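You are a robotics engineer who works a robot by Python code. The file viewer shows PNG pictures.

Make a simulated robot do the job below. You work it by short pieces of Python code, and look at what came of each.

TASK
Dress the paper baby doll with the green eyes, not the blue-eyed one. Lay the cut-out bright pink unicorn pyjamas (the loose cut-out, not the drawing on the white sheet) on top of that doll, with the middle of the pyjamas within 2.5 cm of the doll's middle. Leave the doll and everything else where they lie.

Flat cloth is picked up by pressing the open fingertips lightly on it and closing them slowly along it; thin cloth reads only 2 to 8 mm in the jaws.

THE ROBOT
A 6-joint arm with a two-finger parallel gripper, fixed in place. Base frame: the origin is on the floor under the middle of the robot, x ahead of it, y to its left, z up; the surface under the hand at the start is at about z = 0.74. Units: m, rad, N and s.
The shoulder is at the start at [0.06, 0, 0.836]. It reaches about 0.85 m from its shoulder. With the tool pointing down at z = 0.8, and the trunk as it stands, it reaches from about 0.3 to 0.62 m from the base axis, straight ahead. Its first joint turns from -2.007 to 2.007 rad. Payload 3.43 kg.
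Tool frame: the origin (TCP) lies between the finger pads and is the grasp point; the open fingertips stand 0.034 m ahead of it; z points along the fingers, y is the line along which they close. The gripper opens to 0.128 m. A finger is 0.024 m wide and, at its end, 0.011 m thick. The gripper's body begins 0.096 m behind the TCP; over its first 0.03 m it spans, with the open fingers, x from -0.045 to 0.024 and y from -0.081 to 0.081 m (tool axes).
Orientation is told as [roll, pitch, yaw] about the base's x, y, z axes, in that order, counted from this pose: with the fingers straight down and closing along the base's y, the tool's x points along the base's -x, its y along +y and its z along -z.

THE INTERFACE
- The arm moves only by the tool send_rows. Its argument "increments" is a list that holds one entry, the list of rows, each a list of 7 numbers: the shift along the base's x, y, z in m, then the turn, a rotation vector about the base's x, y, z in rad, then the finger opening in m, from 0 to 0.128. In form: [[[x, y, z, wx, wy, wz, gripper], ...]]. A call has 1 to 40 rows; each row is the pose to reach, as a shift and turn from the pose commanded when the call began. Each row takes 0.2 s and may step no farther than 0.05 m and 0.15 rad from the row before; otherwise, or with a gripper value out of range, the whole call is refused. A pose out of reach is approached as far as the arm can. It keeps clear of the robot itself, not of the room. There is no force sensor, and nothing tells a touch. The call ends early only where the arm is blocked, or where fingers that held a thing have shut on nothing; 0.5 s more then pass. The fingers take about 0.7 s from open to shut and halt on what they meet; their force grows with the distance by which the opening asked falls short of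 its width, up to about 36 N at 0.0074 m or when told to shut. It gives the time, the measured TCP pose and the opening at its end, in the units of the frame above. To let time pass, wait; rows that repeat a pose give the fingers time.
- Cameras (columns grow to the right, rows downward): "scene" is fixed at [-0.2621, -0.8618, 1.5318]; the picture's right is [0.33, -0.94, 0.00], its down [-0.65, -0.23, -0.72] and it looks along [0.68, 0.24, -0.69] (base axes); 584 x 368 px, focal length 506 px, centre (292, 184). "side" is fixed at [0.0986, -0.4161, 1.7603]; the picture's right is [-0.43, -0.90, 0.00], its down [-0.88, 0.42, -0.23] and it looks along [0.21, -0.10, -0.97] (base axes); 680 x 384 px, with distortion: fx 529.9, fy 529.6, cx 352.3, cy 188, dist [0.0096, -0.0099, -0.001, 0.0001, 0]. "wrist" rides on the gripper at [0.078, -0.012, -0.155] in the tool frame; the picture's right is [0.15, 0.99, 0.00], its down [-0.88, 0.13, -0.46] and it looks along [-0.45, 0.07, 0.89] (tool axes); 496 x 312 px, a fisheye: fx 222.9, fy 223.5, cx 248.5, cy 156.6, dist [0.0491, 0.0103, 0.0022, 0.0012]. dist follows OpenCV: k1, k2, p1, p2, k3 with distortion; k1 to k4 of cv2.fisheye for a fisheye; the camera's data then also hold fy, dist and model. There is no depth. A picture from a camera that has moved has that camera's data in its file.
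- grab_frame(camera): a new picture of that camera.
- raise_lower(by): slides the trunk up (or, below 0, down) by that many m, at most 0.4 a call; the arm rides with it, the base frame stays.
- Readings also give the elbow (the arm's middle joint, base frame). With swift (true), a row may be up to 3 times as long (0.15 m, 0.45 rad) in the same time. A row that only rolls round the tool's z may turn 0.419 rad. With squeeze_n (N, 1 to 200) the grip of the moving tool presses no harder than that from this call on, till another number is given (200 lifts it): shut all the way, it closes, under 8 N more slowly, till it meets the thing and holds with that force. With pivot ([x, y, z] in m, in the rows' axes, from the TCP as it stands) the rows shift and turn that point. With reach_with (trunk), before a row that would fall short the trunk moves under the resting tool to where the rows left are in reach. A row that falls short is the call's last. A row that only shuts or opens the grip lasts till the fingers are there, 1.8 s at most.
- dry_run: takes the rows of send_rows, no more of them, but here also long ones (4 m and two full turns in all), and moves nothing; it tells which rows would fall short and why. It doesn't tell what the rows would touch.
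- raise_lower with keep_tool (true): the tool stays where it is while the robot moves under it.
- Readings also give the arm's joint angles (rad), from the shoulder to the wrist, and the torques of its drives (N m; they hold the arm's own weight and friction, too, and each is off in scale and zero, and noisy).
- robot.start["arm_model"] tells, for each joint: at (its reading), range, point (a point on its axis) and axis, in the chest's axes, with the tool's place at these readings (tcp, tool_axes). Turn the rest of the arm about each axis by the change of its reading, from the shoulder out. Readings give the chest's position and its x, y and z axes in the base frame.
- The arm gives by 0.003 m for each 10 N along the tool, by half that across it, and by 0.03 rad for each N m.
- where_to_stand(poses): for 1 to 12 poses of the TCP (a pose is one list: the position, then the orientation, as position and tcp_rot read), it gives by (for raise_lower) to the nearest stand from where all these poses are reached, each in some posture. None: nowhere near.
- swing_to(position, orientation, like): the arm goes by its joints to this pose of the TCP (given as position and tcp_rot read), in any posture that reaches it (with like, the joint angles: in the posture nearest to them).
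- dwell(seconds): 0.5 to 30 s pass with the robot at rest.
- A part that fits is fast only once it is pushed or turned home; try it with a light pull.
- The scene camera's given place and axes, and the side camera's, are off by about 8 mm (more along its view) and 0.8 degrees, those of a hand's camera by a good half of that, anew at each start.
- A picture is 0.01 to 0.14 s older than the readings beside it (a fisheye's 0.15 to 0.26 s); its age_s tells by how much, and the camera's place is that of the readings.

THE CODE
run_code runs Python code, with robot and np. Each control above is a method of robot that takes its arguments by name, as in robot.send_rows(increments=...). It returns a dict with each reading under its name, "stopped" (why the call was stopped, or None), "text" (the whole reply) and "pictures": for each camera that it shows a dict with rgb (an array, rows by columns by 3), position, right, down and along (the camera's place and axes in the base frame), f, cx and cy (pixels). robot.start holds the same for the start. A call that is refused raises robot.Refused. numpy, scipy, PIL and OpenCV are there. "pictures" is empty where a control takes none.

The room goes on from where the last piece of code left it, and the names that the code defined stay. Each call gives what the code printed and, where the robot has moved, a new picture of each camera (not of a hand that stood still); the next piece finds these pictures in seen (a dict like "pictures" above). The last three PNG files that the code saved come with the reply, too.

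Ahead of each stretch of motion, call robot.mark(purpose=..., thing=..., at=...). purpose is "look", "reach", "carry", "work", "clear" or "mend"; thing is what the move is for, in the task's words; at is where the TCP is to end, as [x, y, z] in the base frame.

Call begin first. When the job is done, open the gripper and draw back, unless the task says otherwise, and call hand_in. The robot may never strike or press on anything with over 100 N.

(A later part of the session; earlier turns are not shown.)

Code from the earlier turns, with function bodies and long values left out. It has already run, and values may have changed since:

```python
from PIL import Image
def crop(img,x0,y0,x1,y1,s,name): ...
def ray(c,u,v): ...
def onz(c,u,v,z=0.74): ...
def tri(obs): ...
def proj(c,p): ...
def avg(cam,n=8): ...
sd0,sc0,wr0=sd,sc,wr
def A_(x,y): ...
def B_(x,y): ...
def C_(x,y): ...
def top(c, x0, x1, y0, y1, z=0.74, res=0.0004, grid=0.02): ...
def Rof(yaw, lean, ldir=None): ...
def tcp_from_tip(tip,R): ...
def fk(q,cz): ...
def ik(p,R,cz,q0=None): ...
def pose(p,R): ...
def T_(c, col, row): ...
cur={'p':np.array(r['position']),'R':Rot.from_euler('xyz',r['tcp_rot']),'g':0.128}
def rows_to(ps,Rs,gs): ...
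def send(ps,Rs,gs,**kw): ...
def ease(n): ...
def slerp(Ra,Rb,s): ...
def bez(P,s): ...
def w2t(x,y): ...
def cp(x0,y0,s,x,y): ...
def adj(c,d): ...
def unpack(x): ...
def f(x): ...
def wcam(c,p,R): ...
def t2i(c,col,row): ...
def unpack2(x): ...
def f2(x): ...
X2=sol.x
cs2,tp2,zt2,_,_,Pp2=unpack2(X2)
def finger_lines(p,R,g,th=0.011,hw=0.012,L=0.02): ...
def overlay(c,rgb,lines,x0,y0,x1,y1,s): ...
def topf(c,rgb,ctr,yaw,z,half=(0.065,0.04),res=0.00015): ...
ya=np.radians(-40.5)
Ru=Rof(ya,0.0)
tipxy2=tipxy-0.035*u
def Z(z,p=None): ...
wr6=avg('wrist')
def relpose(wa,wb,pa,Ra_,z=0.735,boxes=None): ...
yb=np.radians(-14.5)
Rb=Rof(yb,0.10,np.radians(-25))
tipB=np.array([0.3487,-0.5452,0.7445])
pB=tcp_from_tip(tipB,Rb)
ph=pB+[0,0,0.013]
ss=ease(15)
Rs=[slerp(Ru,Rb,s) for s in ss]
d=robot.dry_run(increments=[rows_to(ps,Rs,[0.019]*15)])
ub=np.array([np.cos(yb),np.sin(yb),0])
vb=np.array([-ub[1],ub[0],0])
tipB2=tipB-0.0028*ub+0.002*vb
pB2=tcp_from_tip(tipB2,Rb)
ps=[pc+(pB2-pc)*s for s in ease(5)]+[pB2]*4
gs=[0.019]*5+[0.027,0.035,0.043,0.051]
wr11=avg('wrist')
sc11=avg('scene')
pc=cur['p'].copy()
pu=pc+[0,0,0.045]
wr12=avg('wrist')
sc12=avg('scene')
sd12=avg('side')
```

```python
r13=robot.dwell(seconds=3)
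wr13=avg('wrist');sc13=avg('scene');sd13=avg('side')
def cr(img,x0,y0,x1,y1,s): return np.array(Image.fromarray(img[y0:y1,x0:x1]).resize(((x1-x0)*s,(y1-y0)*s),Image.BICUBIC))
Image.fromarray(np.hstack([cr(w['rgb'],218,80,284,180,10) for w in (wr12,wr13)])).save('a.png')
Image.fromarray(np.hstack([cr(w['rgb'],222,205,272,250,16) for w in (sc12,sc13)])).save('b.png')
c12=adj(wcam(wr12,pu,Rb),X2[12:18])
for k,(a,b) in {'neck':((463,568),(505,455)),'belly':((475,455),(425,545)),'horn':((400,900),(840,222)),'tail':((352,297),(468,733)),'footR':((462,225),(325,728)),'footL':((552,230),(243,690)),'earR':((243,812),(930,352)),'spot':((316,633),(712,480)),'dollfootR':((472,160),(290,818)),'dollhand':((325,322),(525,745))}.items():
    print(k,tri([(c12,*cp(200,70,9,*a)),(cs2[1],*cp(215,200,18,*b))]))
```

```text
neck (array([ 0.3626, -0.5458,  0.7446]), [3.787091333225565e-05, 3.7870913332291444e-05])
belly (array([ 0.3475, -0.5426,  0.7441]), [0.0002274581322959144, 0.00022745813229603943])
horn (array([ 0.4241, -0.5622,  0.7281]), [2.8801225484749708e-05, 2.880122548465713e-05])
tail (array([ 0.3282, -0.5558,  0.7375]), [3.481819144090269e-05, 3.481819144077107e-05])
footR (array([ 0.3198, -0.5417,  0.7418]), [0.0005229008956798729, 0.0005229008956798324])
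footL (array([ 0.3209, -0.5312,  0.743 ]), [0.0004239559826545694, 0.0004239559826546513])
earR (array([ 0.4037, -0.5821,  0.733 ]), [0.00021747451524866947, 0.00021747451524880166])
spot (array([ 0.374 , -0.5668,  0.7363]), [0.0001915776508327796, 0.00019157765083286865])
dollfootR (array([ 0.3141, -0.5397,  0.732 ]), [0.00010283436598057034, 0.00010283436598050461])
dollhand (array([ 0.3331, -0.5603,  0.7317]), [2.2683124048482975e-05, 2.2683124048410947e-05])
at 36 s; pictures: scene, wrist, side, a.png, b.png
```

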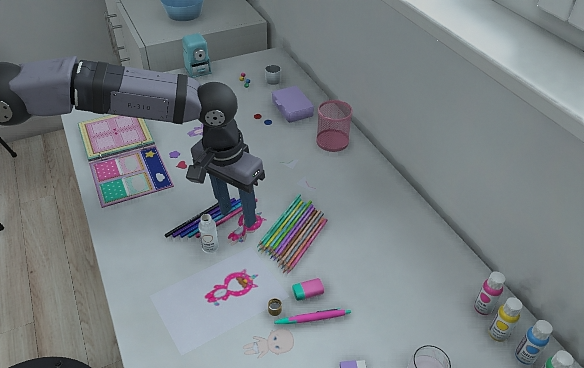

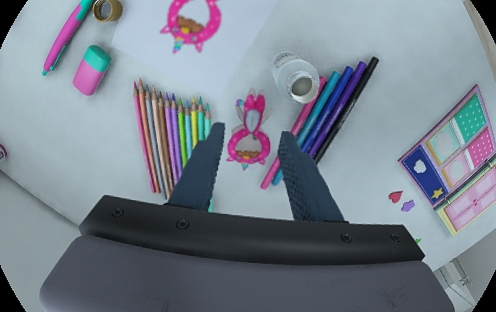

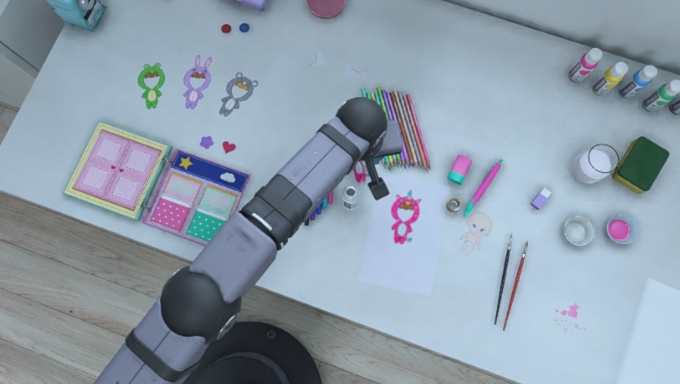

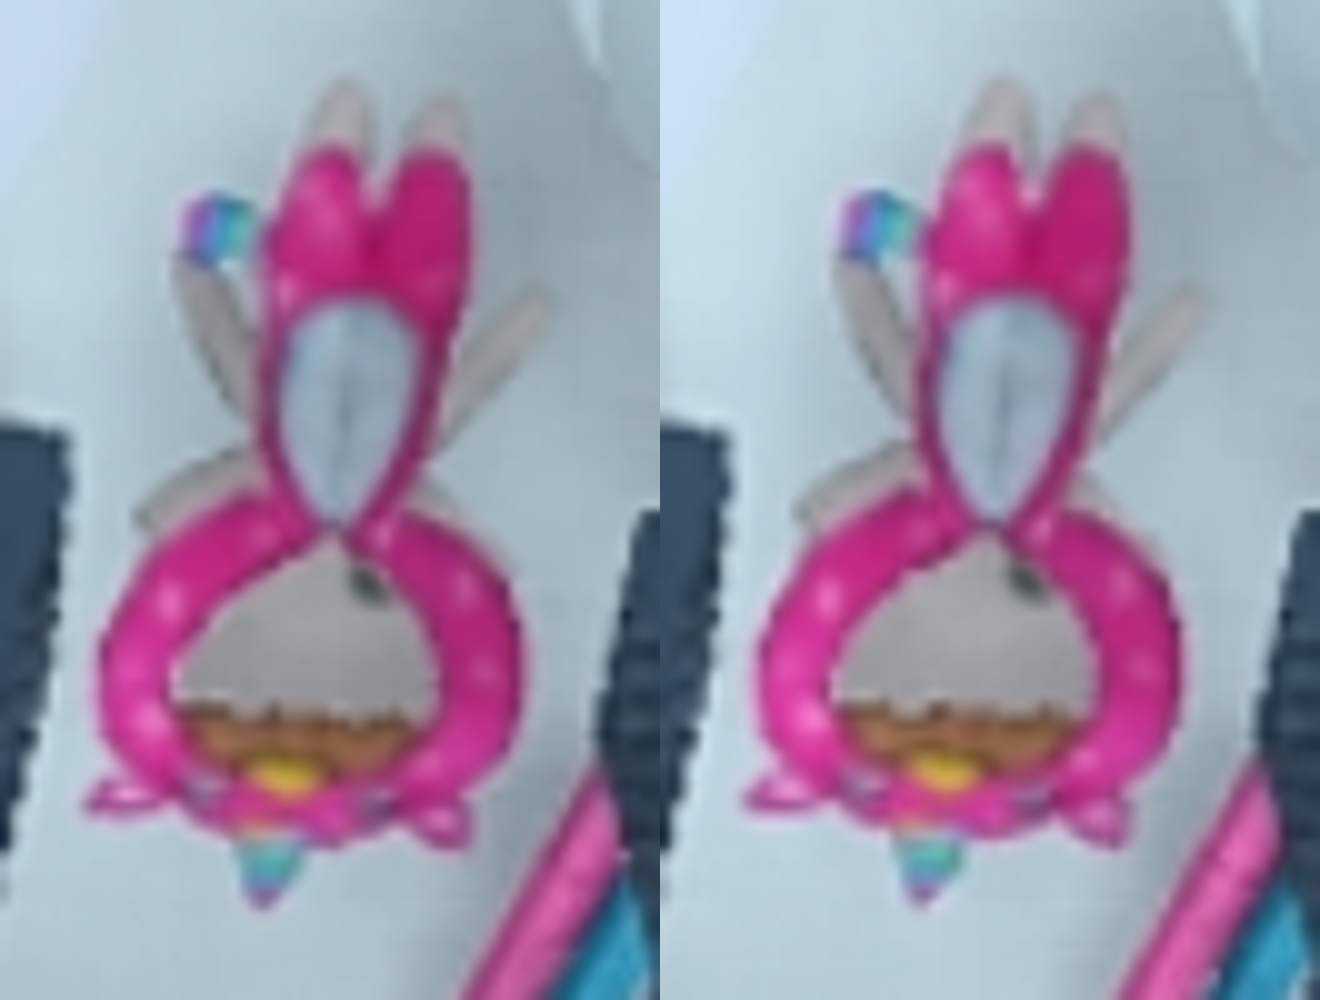

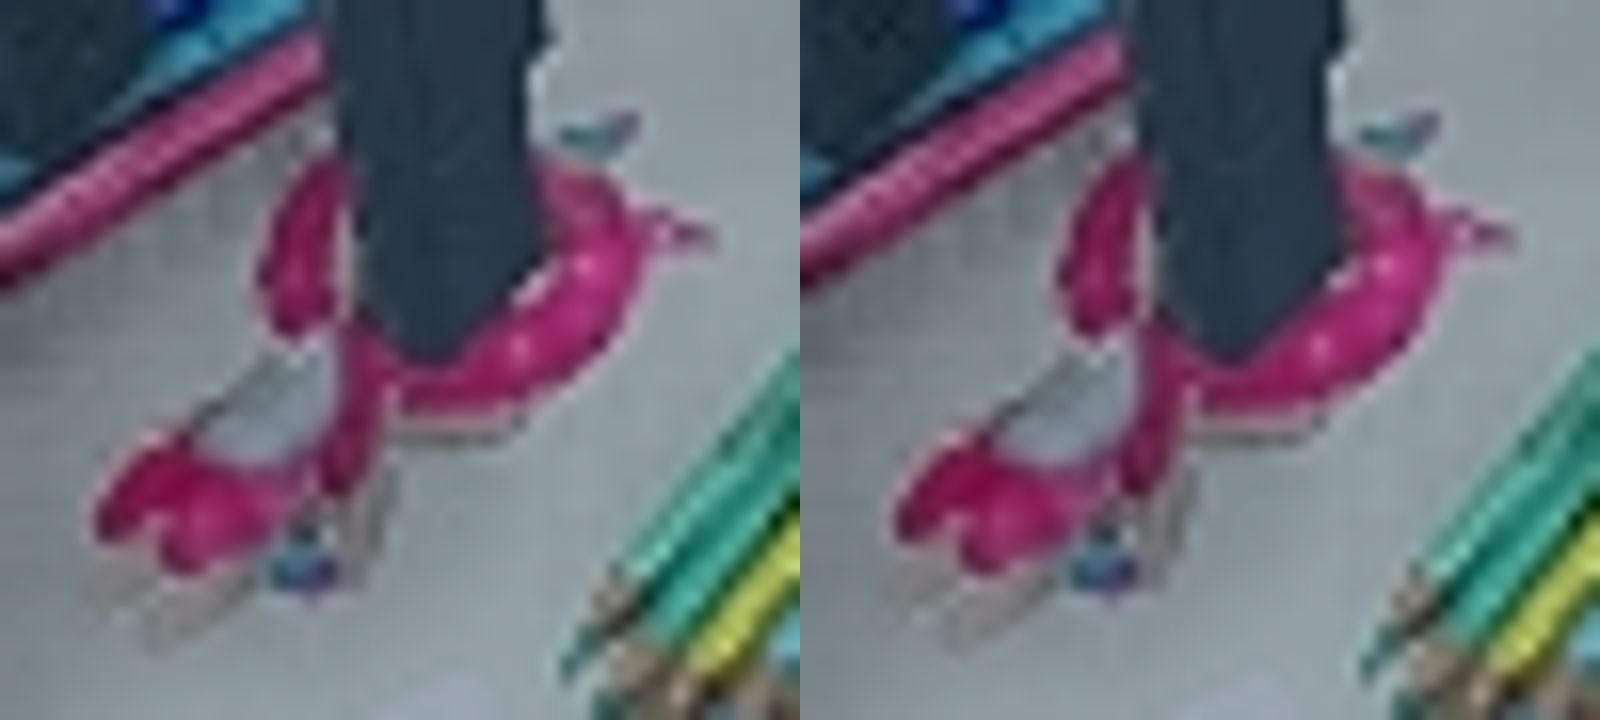

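```python
Rp=Rof(yb,0.14,np.radians(-30))
tipP=np.array([0.3618,-0.5456,0.7482])+0.006*ub
pP=tcp_from_tip(tipP,Rp);print(ik(pP,Rp,1.0355))
robot.mark(purpose='work',thing='cut-out bright pink unicorn pyjamas',at=[float(x) for x in pP-[0,0,0.003]])
pc=cur['p'].copy()
ss=ease(6);pm=pP+[0,0,0.013]
ps=[bez([pc,pm+[0,0,0.018],pm],s) for s in [0.08,0.25,0.48,0.7,0.87,1.0]]+[pP+[0,0,d] for d in (0.0095,0.0065,0.004,0.0018,0)]
Rs=[slerp(Rb,Rp,s) for s in [0.15,0.44,0.73,0.91,1,1]]+[Rp]*5
gs=[0.03,0.01]+[0.0]*9
d=robot.dry_run(increments=[rows_to(ps,Rs,gs)]);print(d['text'])
if 'every row is in reach' in d['text']:
    r14=send(ps,Rs,gs,squeeze_n=200)
    wr14=avg('wrist');sc14=avg('scene');sd14=avg('side')
    crop(wr14['rgb'],200,70,310,190,9,'a.png')
    crop(sc14['rgb'],215,200,275,252,18,'b.png')
    crop(sd14['rgb'],325,130,390,200,14,'c.png')
```

```text
(array([ 1.0928,  1.2763,  0.6001,  0.0826,  1.1483, -0.8692]), np.float64(2.266839466816538e-11))
every row is in reach
time_s: 38.2
position: [0.3639, -0.5456, 0.782]
tcp_rot: [-0.033, -0.132, -0.253]
gripper_width: 0.0
joint angles: [1.093, 1.281, 0.0, 0.586, 0.084, 1.162, -0.866]
joint torques: [-0.17, -18.46, -0.26, -3.52, 0.16, -0.14, -0.08]
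elbow: [0.1943, -0.2621, 1.0819]
joints allow a turn about the tool's z of: [3.84, -2.094]
trunk travel left (down, up): [-0.716, 0.274]
chest position: [0.0001, 0.0007, 1.0348]
chest axes: [[1.0, 0.0, 0.0001], [0.0, 1.0, -0.0001], [-0.0001, 0.0001, 1.0]]
cmd [ 0.3635 -0.5447  0.7819] [-0.0376 -0.1349 -0.2505] stopped None
at 38 s; pictures: scene, wrist, side, a.png, b.png, c.png
```

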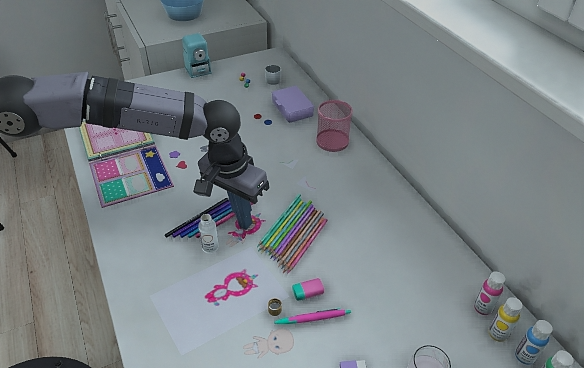

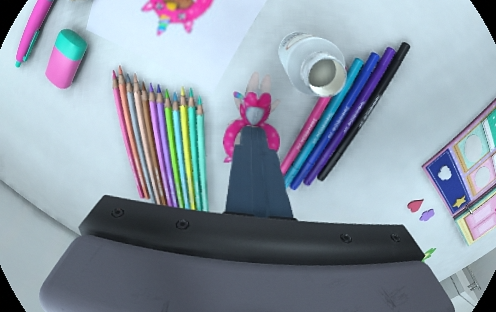

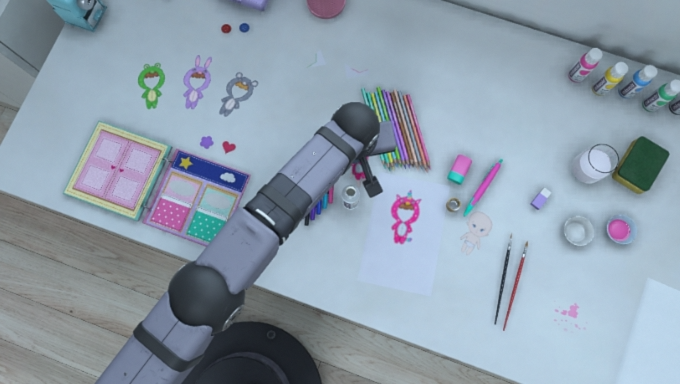

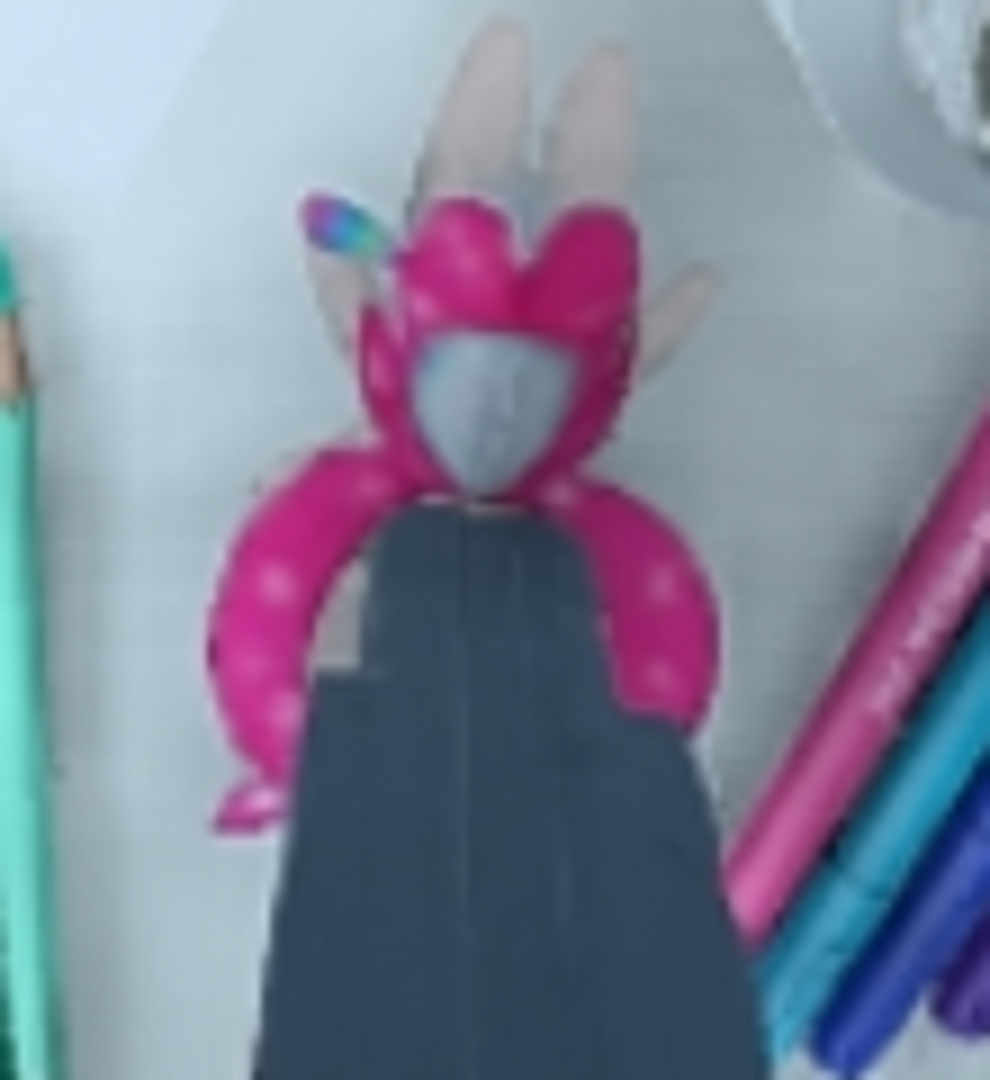

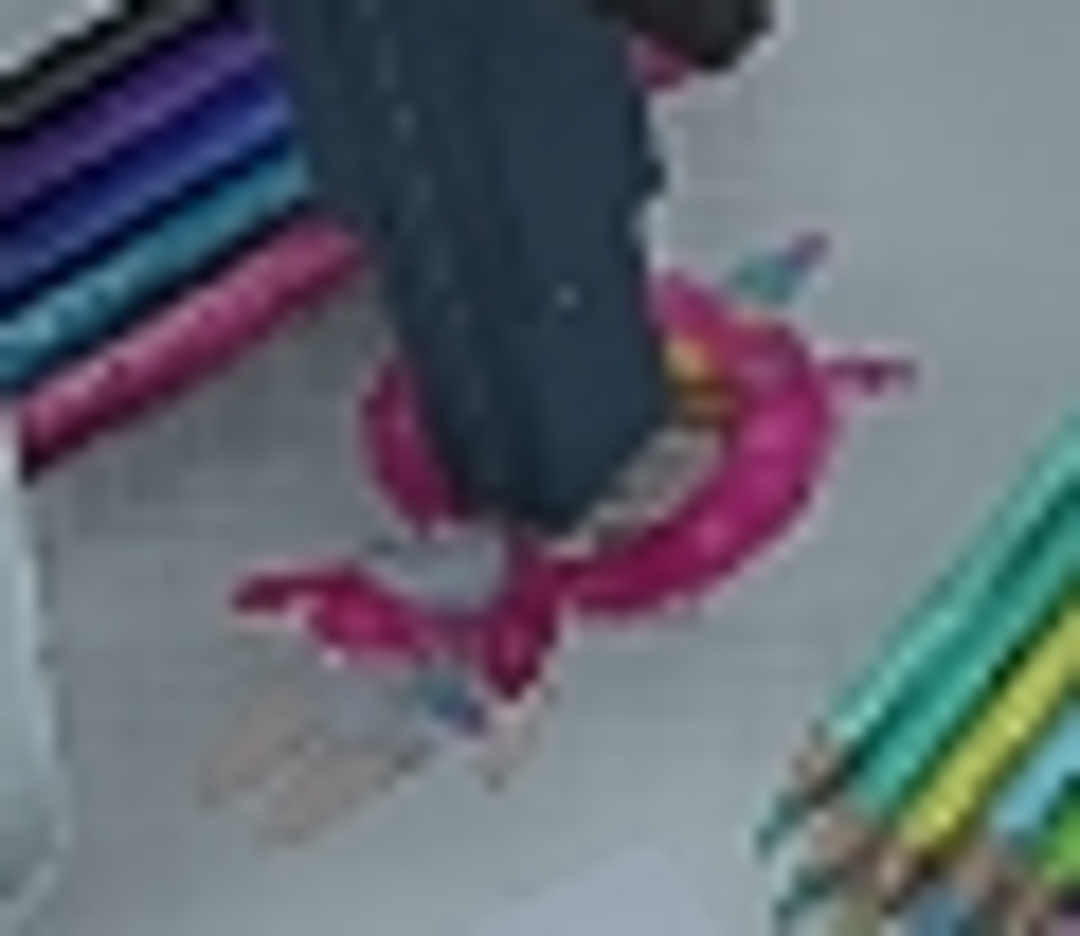

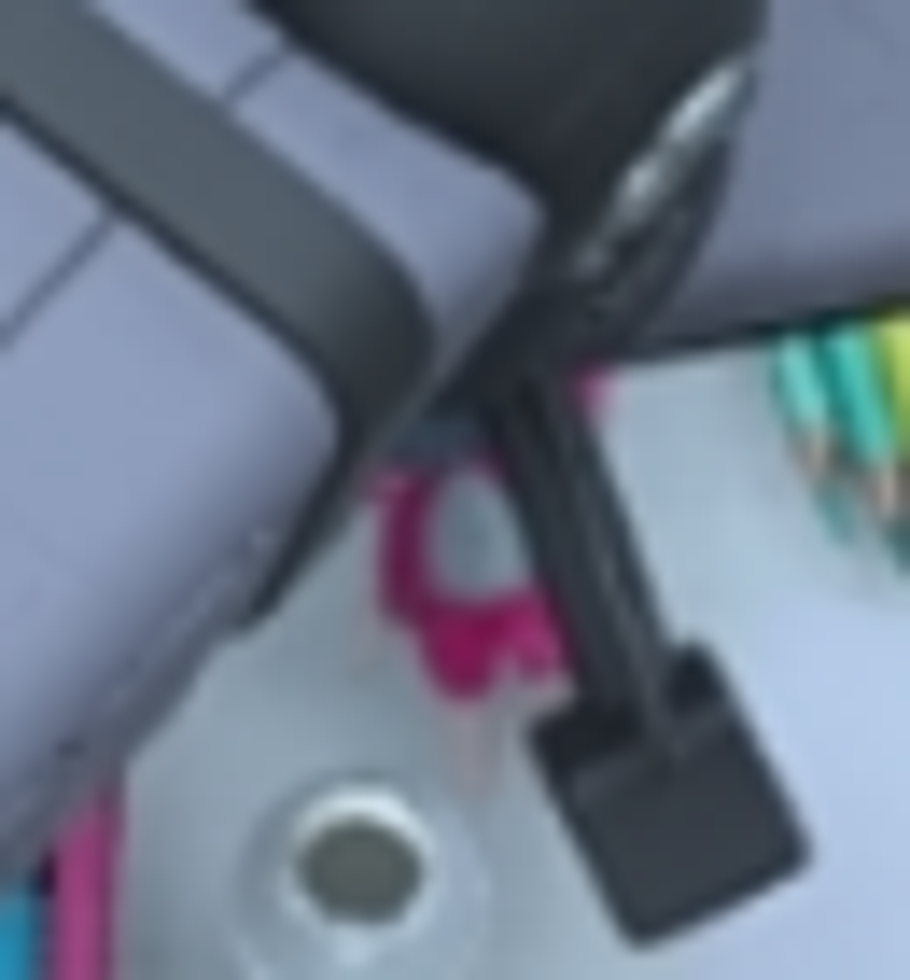

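```python
pc=cur['p'].copy();pq=pc+[0,0,0.024]-0.004*ub
robot.mark(purpose='work',thing='cut-out bright pink unicorn pyjamas',at=[float(x) for x in pq])
r15=send([bez([pc,pc+[0,0,0.015],pq],s) for s in ease(5)],[Rp]*5,[0.0]*5)
wr15=avg('wrist');sc15=avg('scene');sd15=avg('side')
crop(wr15['rgb'],200,60,310,180,9,'a.png')
crop(sc15['rgb'],215,200,275,252,18,'b.png')
crop(sd15['rgb'],325,130,390,200,14,'c.png')
```

```text
time_s: 39.5
position: [0.3603, -0.5433, 0.8068]
tcp_rot: [-0.033, -0.132, -0.253]
gripper_width: 0.0
joint angles: [1.096, 1.225, 0.0, 0.614, 0.082, 1.189, -0.867]
joint torques: [-0.06, -18.19, -0.44, -4.16, 0.14, 0.01, -0.1]
elbow: [0.1926, -0.2597, 1.1052]
joints allow a turn about the tool's z of: [3.84, -2.094]
trunk travel left (down, up): [-0.716, 0.274]
chest position: [0.0002, 0.0005, 1.0348]
chest axes: [[1.0, 0.0, 0.0], [0.0, 1.0, 0.0001], [0.0, -0.0001, 1.0]]
cmd [ 0.3596 -0.5437  0.8059] [-0.0376 -0.1349 -0.2505] stopped None
at 39 s; pictures: scene, wrist, side, a.png, b.png, c.png
```

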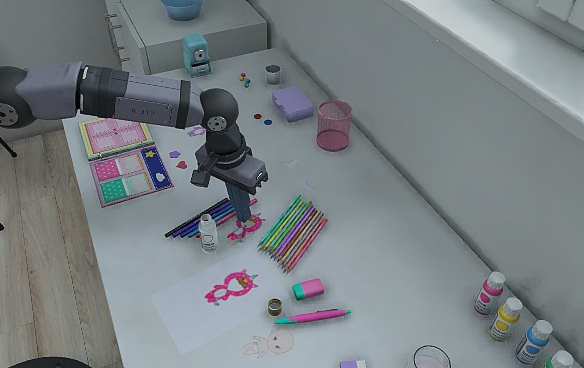

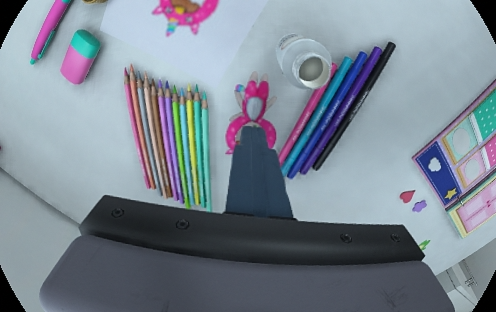

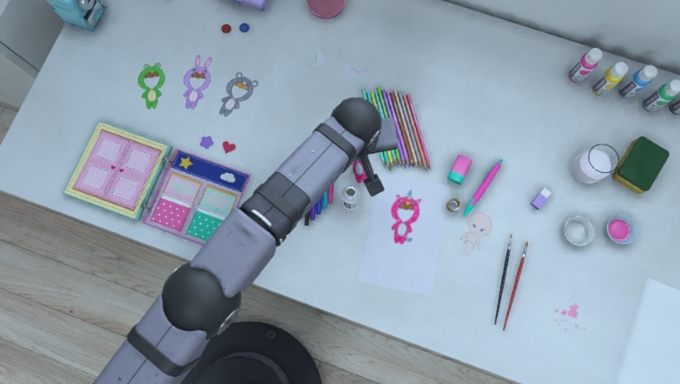

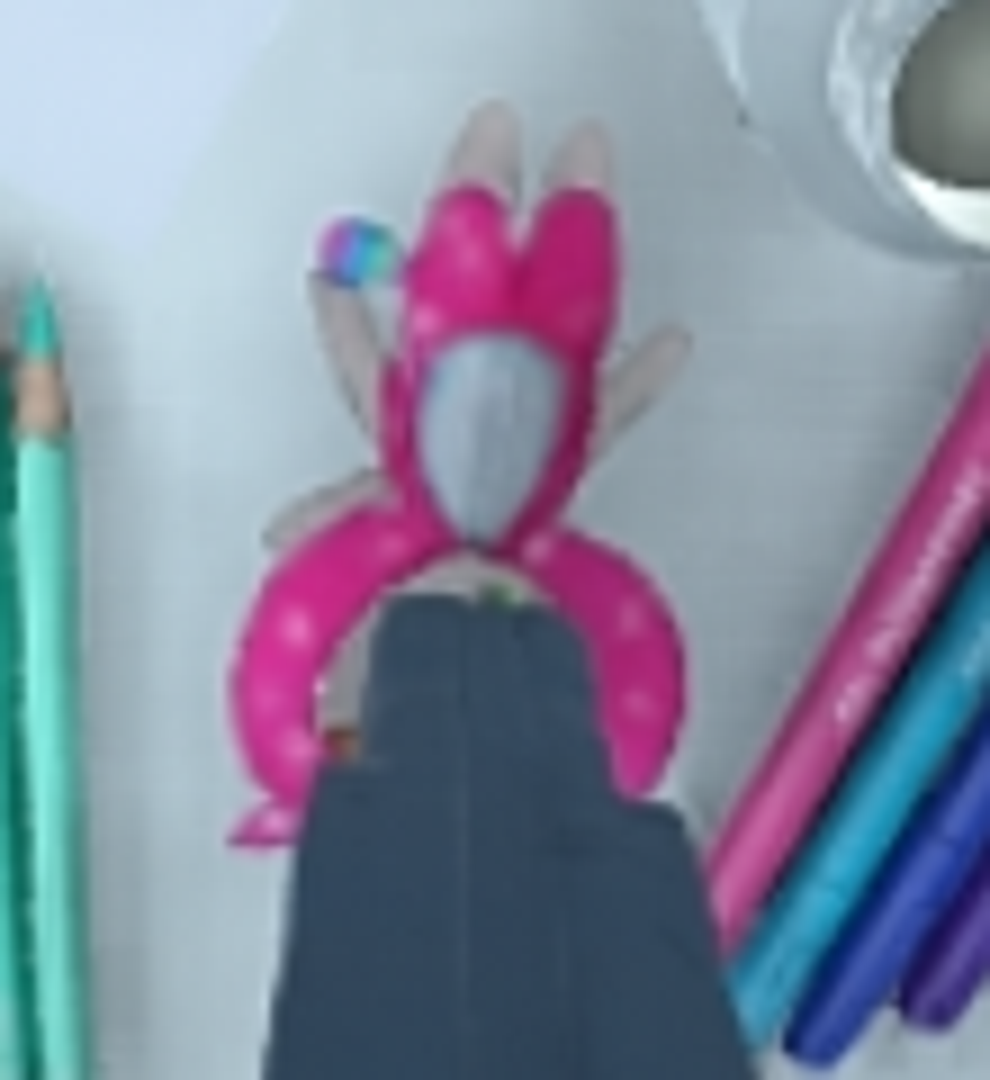

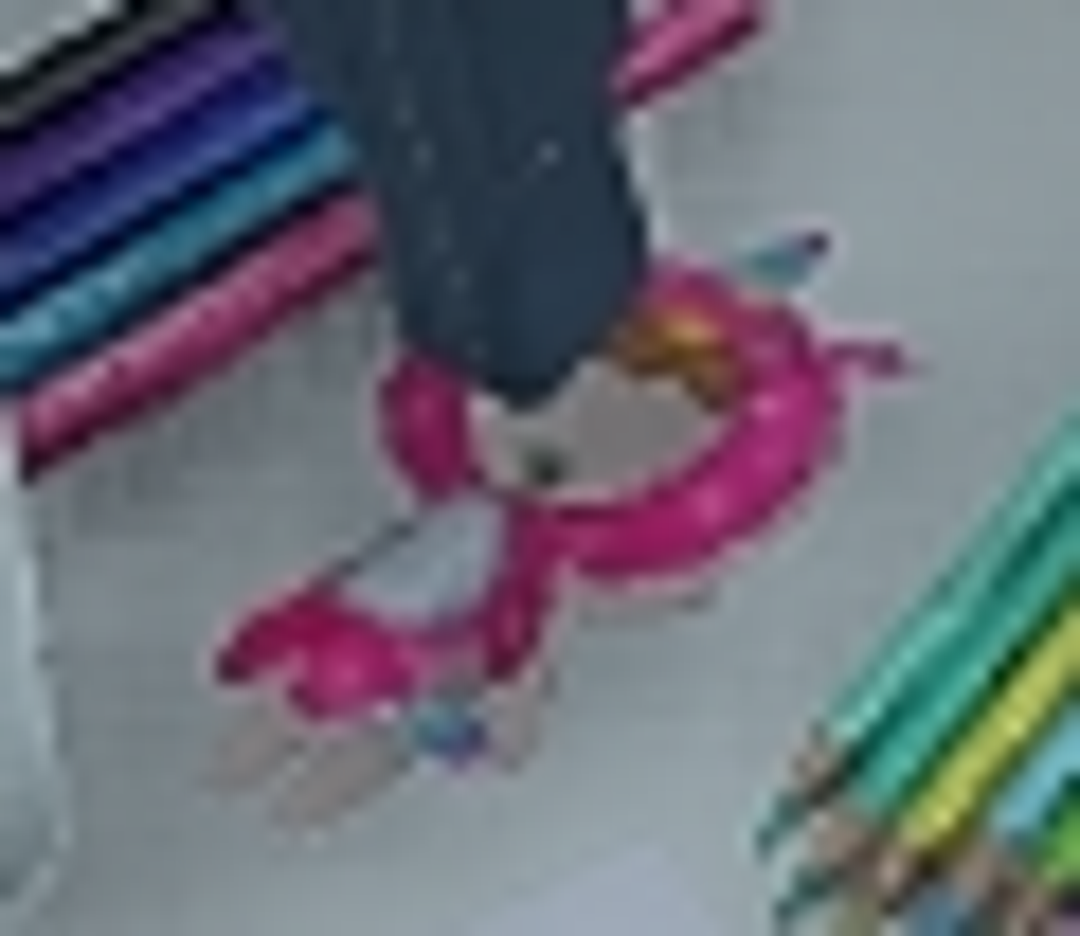

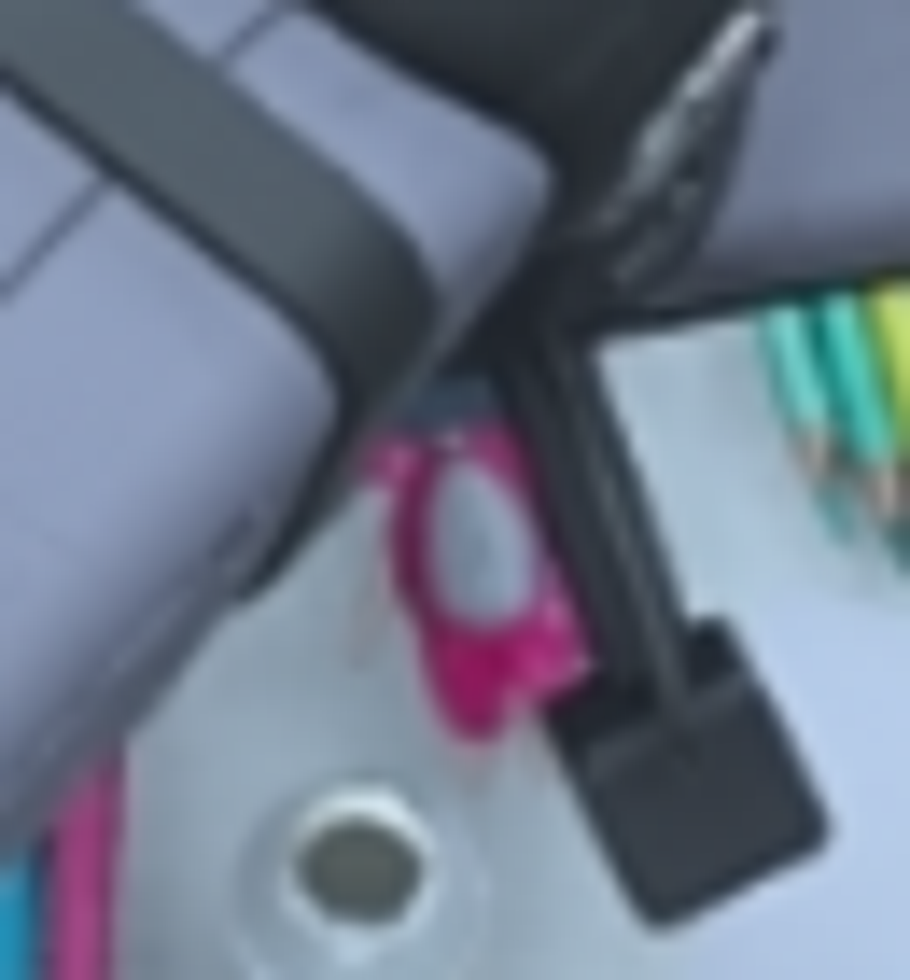

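```python
c15=adj(wcam(wr15,pq,Rp),X2[12:18])
for k,(a,b) in {'neck':((476,548),(490,500)),'belly':((492,430),(415,550)),'footR':((472,192),(305,708)),'footL':((585,193),(225,672)),'dollfootR':((497,100),(280,825))}.items():
    q=tri([(c15,*cp(200,60,9,*a)),(cs2[1],*cp(215,200,18,*b))]);print(k,q)
    if k=='belly':bel=q[0]
Rq=Rof(yb,0.08,np.radians(-35))
tipQ=np.array([bel[0],bel[1],0.7478]);pQ=tcp_from_tip(tipQ,Rq);print(ik(pQ,Rq,1.0355))
robot.mark(purpose='work',thing='cut-out bright pink unicorn pyjamas',at=[float(x) for x in pQ-[0,0,0.005]])
pc=cur['p'].copy();pm=pQ+[0,0,0.009]
s5=[0.1,0.33,0.6,0.83,1.0]
ps=[bez([pc,pm+[0,0,0.009],pm],s) for s in s5]+[pQ+[0,0,d] for d in (0.0062,0.004,0.002,0)]
Rs=[slerp(Rp,Rq,1-(1-s)**2) for s in s5]+[Rq]*4
d=robot.dry_run(increments=[rows_to(ps,Rs,[0]*9)]);print(d['text'])
if 'every row is in reach' in d['text'] and np.linalg.norm(bel[:2]-[0.3455,-0.542])<0.004:
    r16=send(ps,Rs,[0.0]*9)
    wr16=avg('wrist');sc16=avg('scene');sd16=avg('side')
    crop(wr16['rgb'],200,80,310,200,9,'a.png')
    crop(sc16['rgb'],215,200,275,252,18,'b.png')
```

```text
neck (array([ 0.3595, -0.5457,  0.7409]), [0.0008287514326493907, 0.000828751432649461])
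belly (array([ 0.3441, -0.5426,  0.7465]), [0.00024401174855355568, 0.0002440117485535334])
footR (array([ 0.3168, -0.5416,  0.7489]), [2.538559275355785e-05, 2.538559275351349e-05])
footL (array([ 0.3183, -0.5306,  0.7488]), [0.000496512173184898, 0.0004965121731848602])
dollfootR (array([ 0.3112, -0.5393,  0.7336]), [0.0005013634721982536, 0.0005013634721981546])
(array([ 1.1062,  1.2611,  0.6251,  0.041 ,  1.1852, -0.8672]), np.float64(4.21813293041079e-12))
every row is in reach
time_s: 41.5
position: [0.3433, -0.5401, 0.7837]
tcp_rot: [-0.024, -0.075, -0.252]
gripper_width: 0.0
joint angles: [1.105, 1.257, 0.0, 0.628, 0.042, 1.187, -0.866]
joint torques: [-0.22, -17.41, -0.3, -3.41, 0.01, -0.15, -0.09]
elbow: [0.1923, -0.2604, 1.0925]
joints allow a turn about the tool's z of: [3.84, -2.094]
trunk travel left (down, up): [-0.716, 0.274]
chest position: [0.0001, 0.0007, 1.0348]
chest axes: [[1.0, 0.0, 0.0001], [0.0, 1.0, -0.0001], [-0.0001, 0.0001, 1.0]]
cmd [ 0.3419 -0.5411  0.7817] [-0.0281 -0.0749 -0.252 ] stopped None
at 42 s; pictures: scene, wrist, side, a.png, b.png
```

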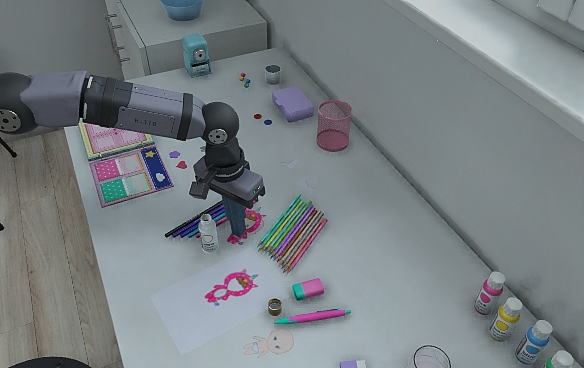

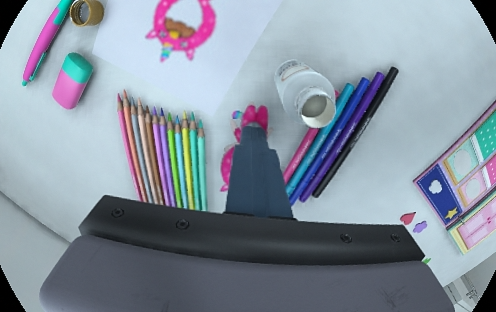

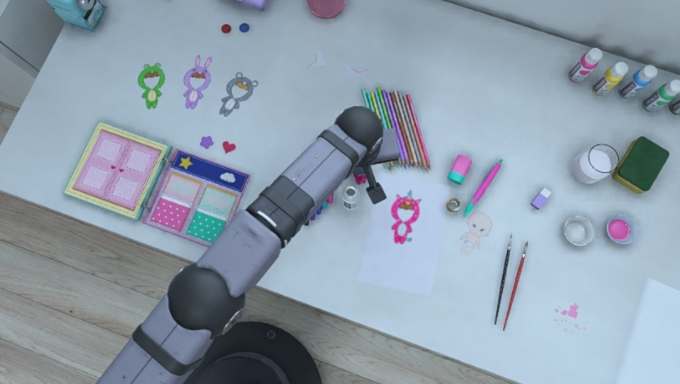

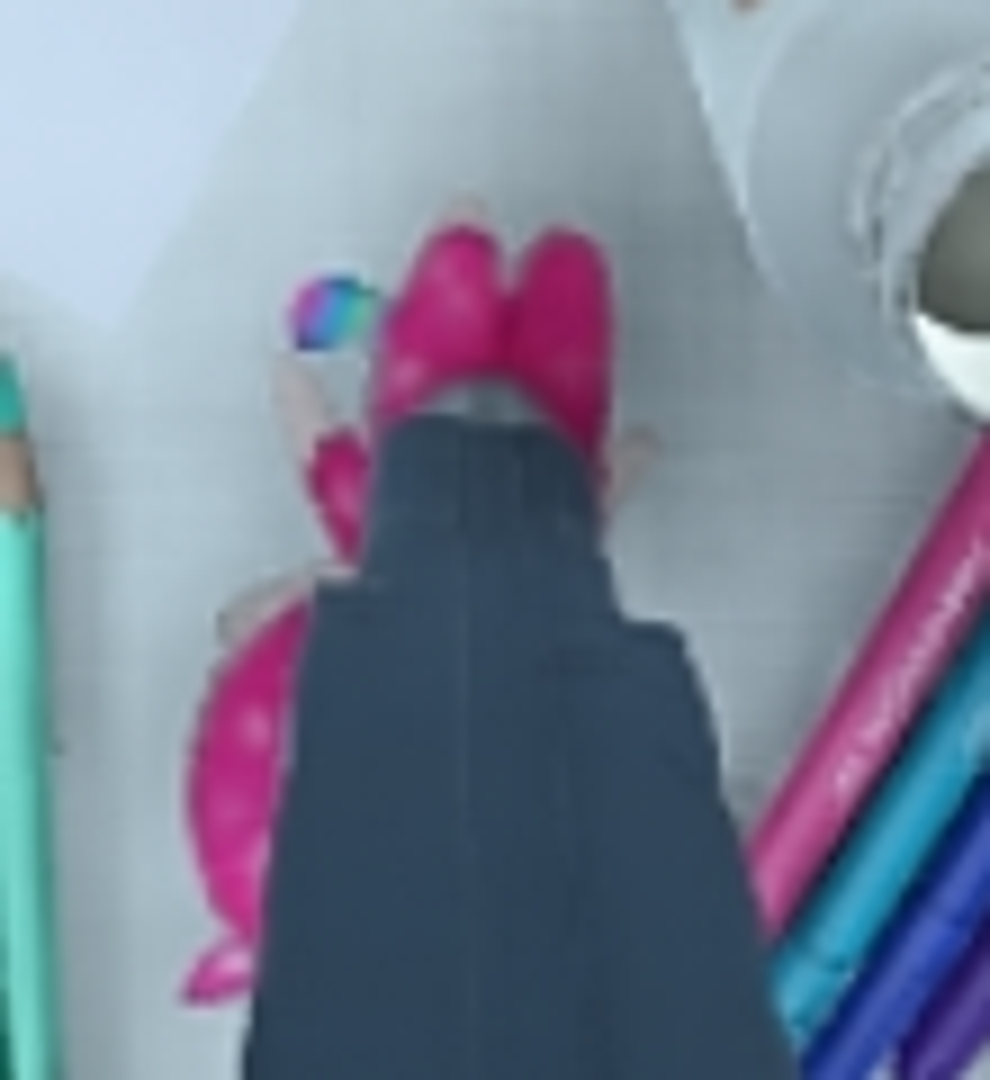

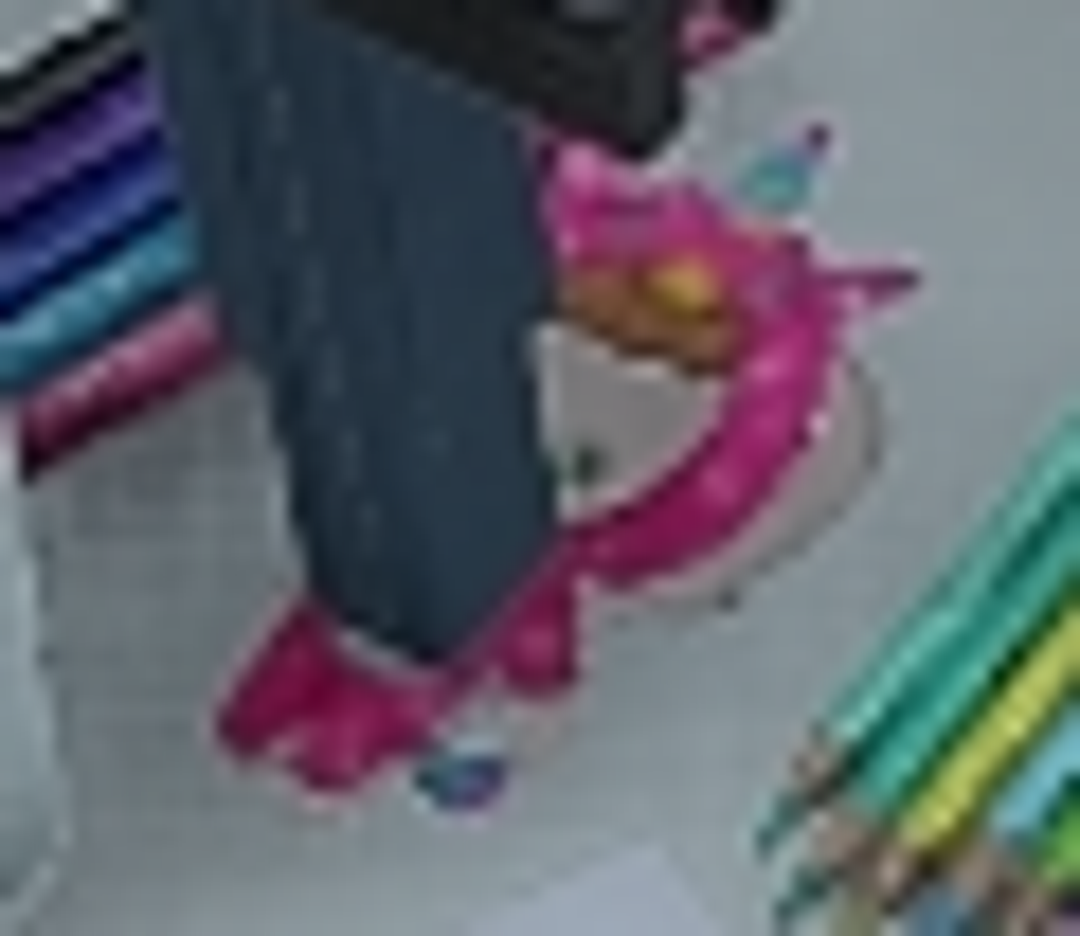

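```python
pc=cur['p'].copy()
steps=[(0.0015,0),(0.003,-0.0003),(0.004,-0.0012),(0.004,-0.0025),(0.004,-0.0036),(0.004,-0.0046)]
ps=[pc-a*vb+[0,0,b] for a,b in steps]
robot.mark(purpose='work',thing='cut-out bright pink unicorn pyjamas',at=[float(x) for x in ps[-1]])
r17=send(ps,[Rq]*6,[0.0]*6)
wr17=avg('wrist');sc17=avg('scene');sd17=avg('side')
crop(wr17['rgb'],200,80,310,200,9,'a.png')
crop(sc17['rgb'],215,200,275,252,18,'b.png')
```

```text
time_s: 43.1
position: [0.3411, -0.5448, 0.7777]
tcp_rot: [-0.024, -0.075, -0.252]
gripper_width: 0.0
joint angles: [1.11, 1.29, 0.0, 0.576, 0.042, 1.206, -0.869]
joint torques: [0.08, -18.25, -0.39, -3.42, 0.01, -0.1, -0.09]
elbow: [0.1919, -0.2635, 1.0833]
joints allow a turn about the tool's z of: [3.84, -2.094]
trunk travel left (down, up): [-0.716, 0.274]
chest position: [0.0001, 0.0007, 1.0348]
chest axes: [[1.0, 0.0, 0.0001], [0.0, 1.0, -0.0002], [-0.0001, 0.0002, 1.0]]
cmd [ 0.3409 -0.5449  0.7771] [-0.0281 -0.0749 -0.252 ] stopped None
at 43 s; pictures: scene, wrist, side, a.png, b.png
```

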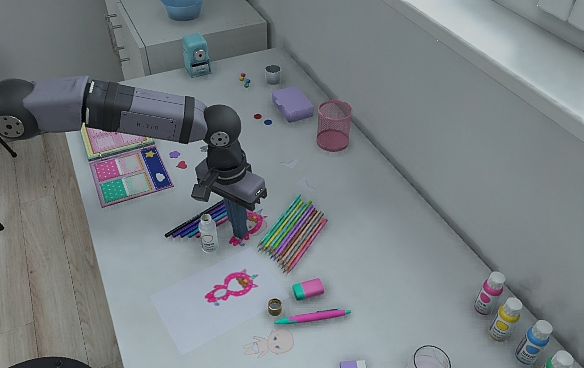

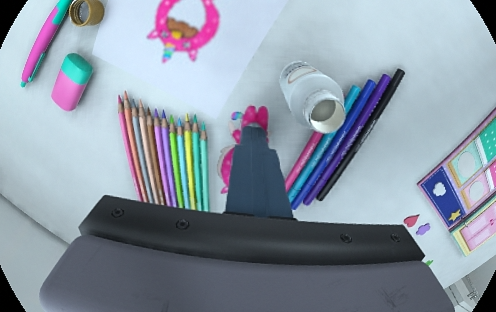

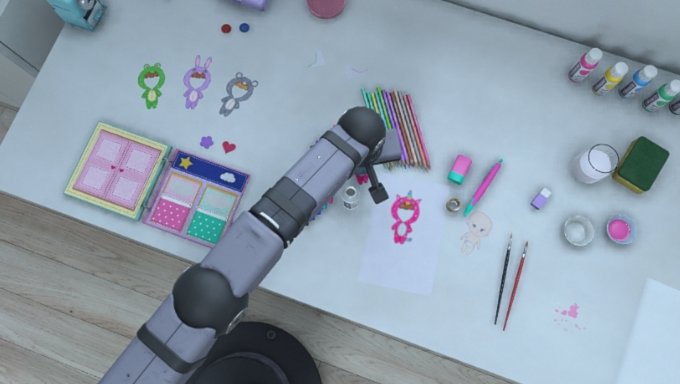

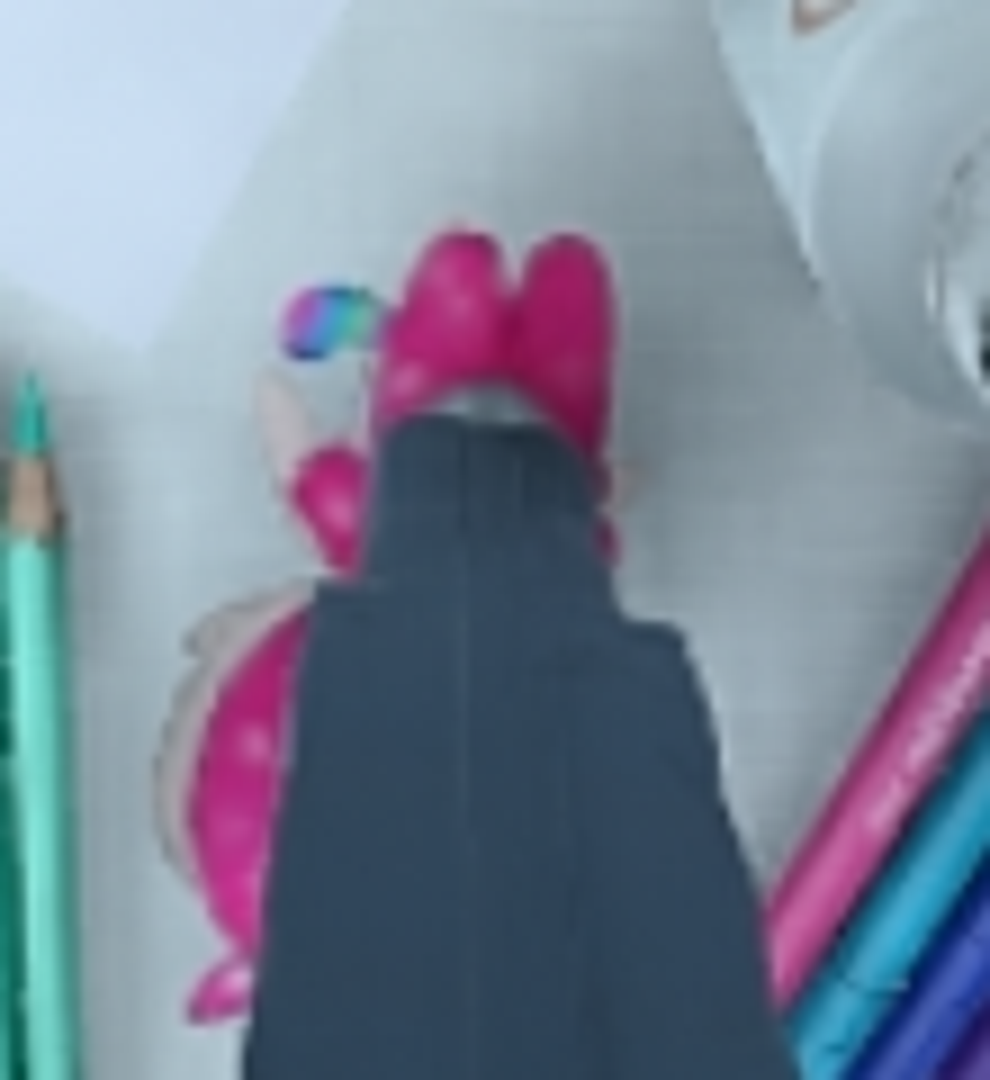

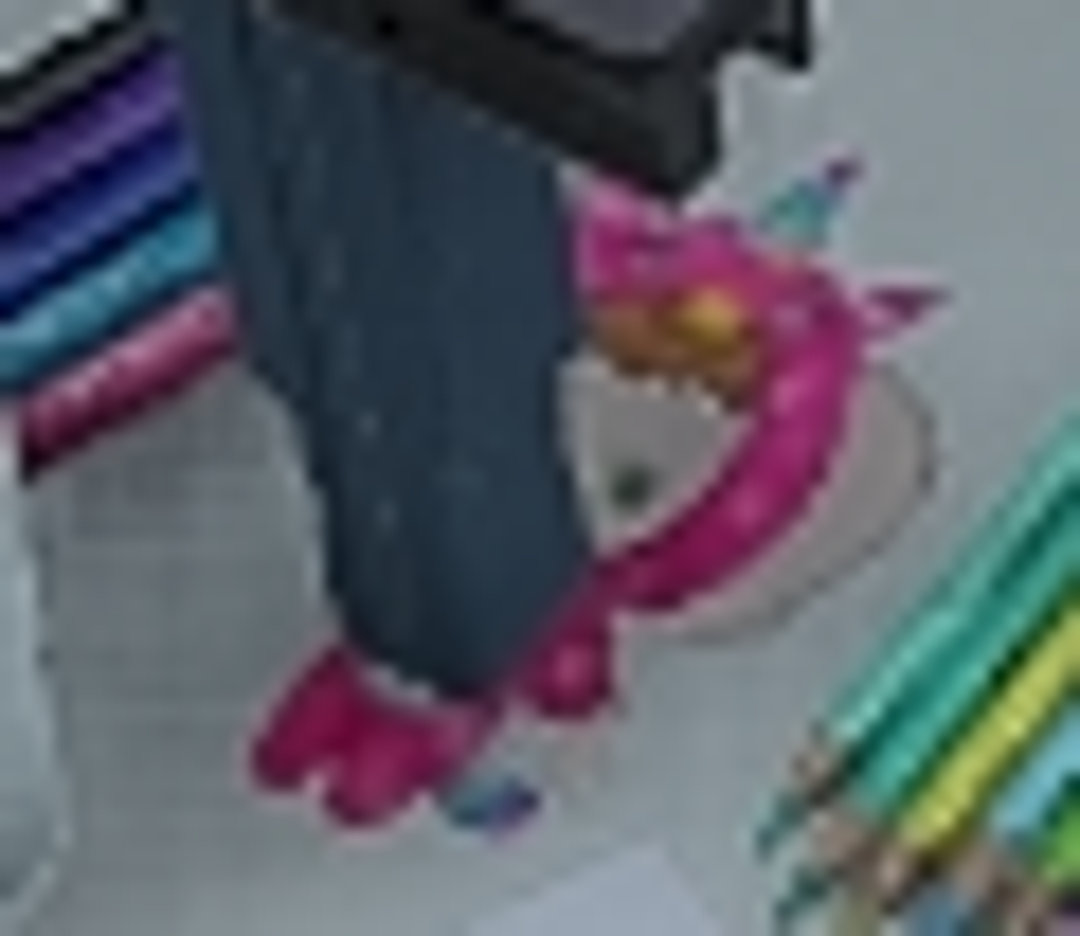

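```python
p17=cur['p'].copy()
c17=adj(wcam(wr17,p17+[0,0,.0005],Rq),X2[12:18])
ctrD=(0.360,-0.548)
Image.fromarray(np.hstack([topf(cs2[1],sc0['rgb'],ctrD,yb,zt2,half=(.075,.045),res=.0002),topf(cs2[1],sc17['rgb'],ctrD,yb,zt2,half=(.075,.045),res=.0002)])).save('a.png')
c11=adj(wcam(wr11,pB2,Rb),X2[12:18])
Image.fromarray(np.hstack([topf(c11,wr11['rgb'],ctrD,yb,zt2,half=(.075,.055),res=.0002),topf(c17,wr17['rgb'],ctrD,yb,zt2,half=(.075,.055),res=.0002)])).save('b.png')
```

```text
at 43 s; pictures: a.png, b.png
```

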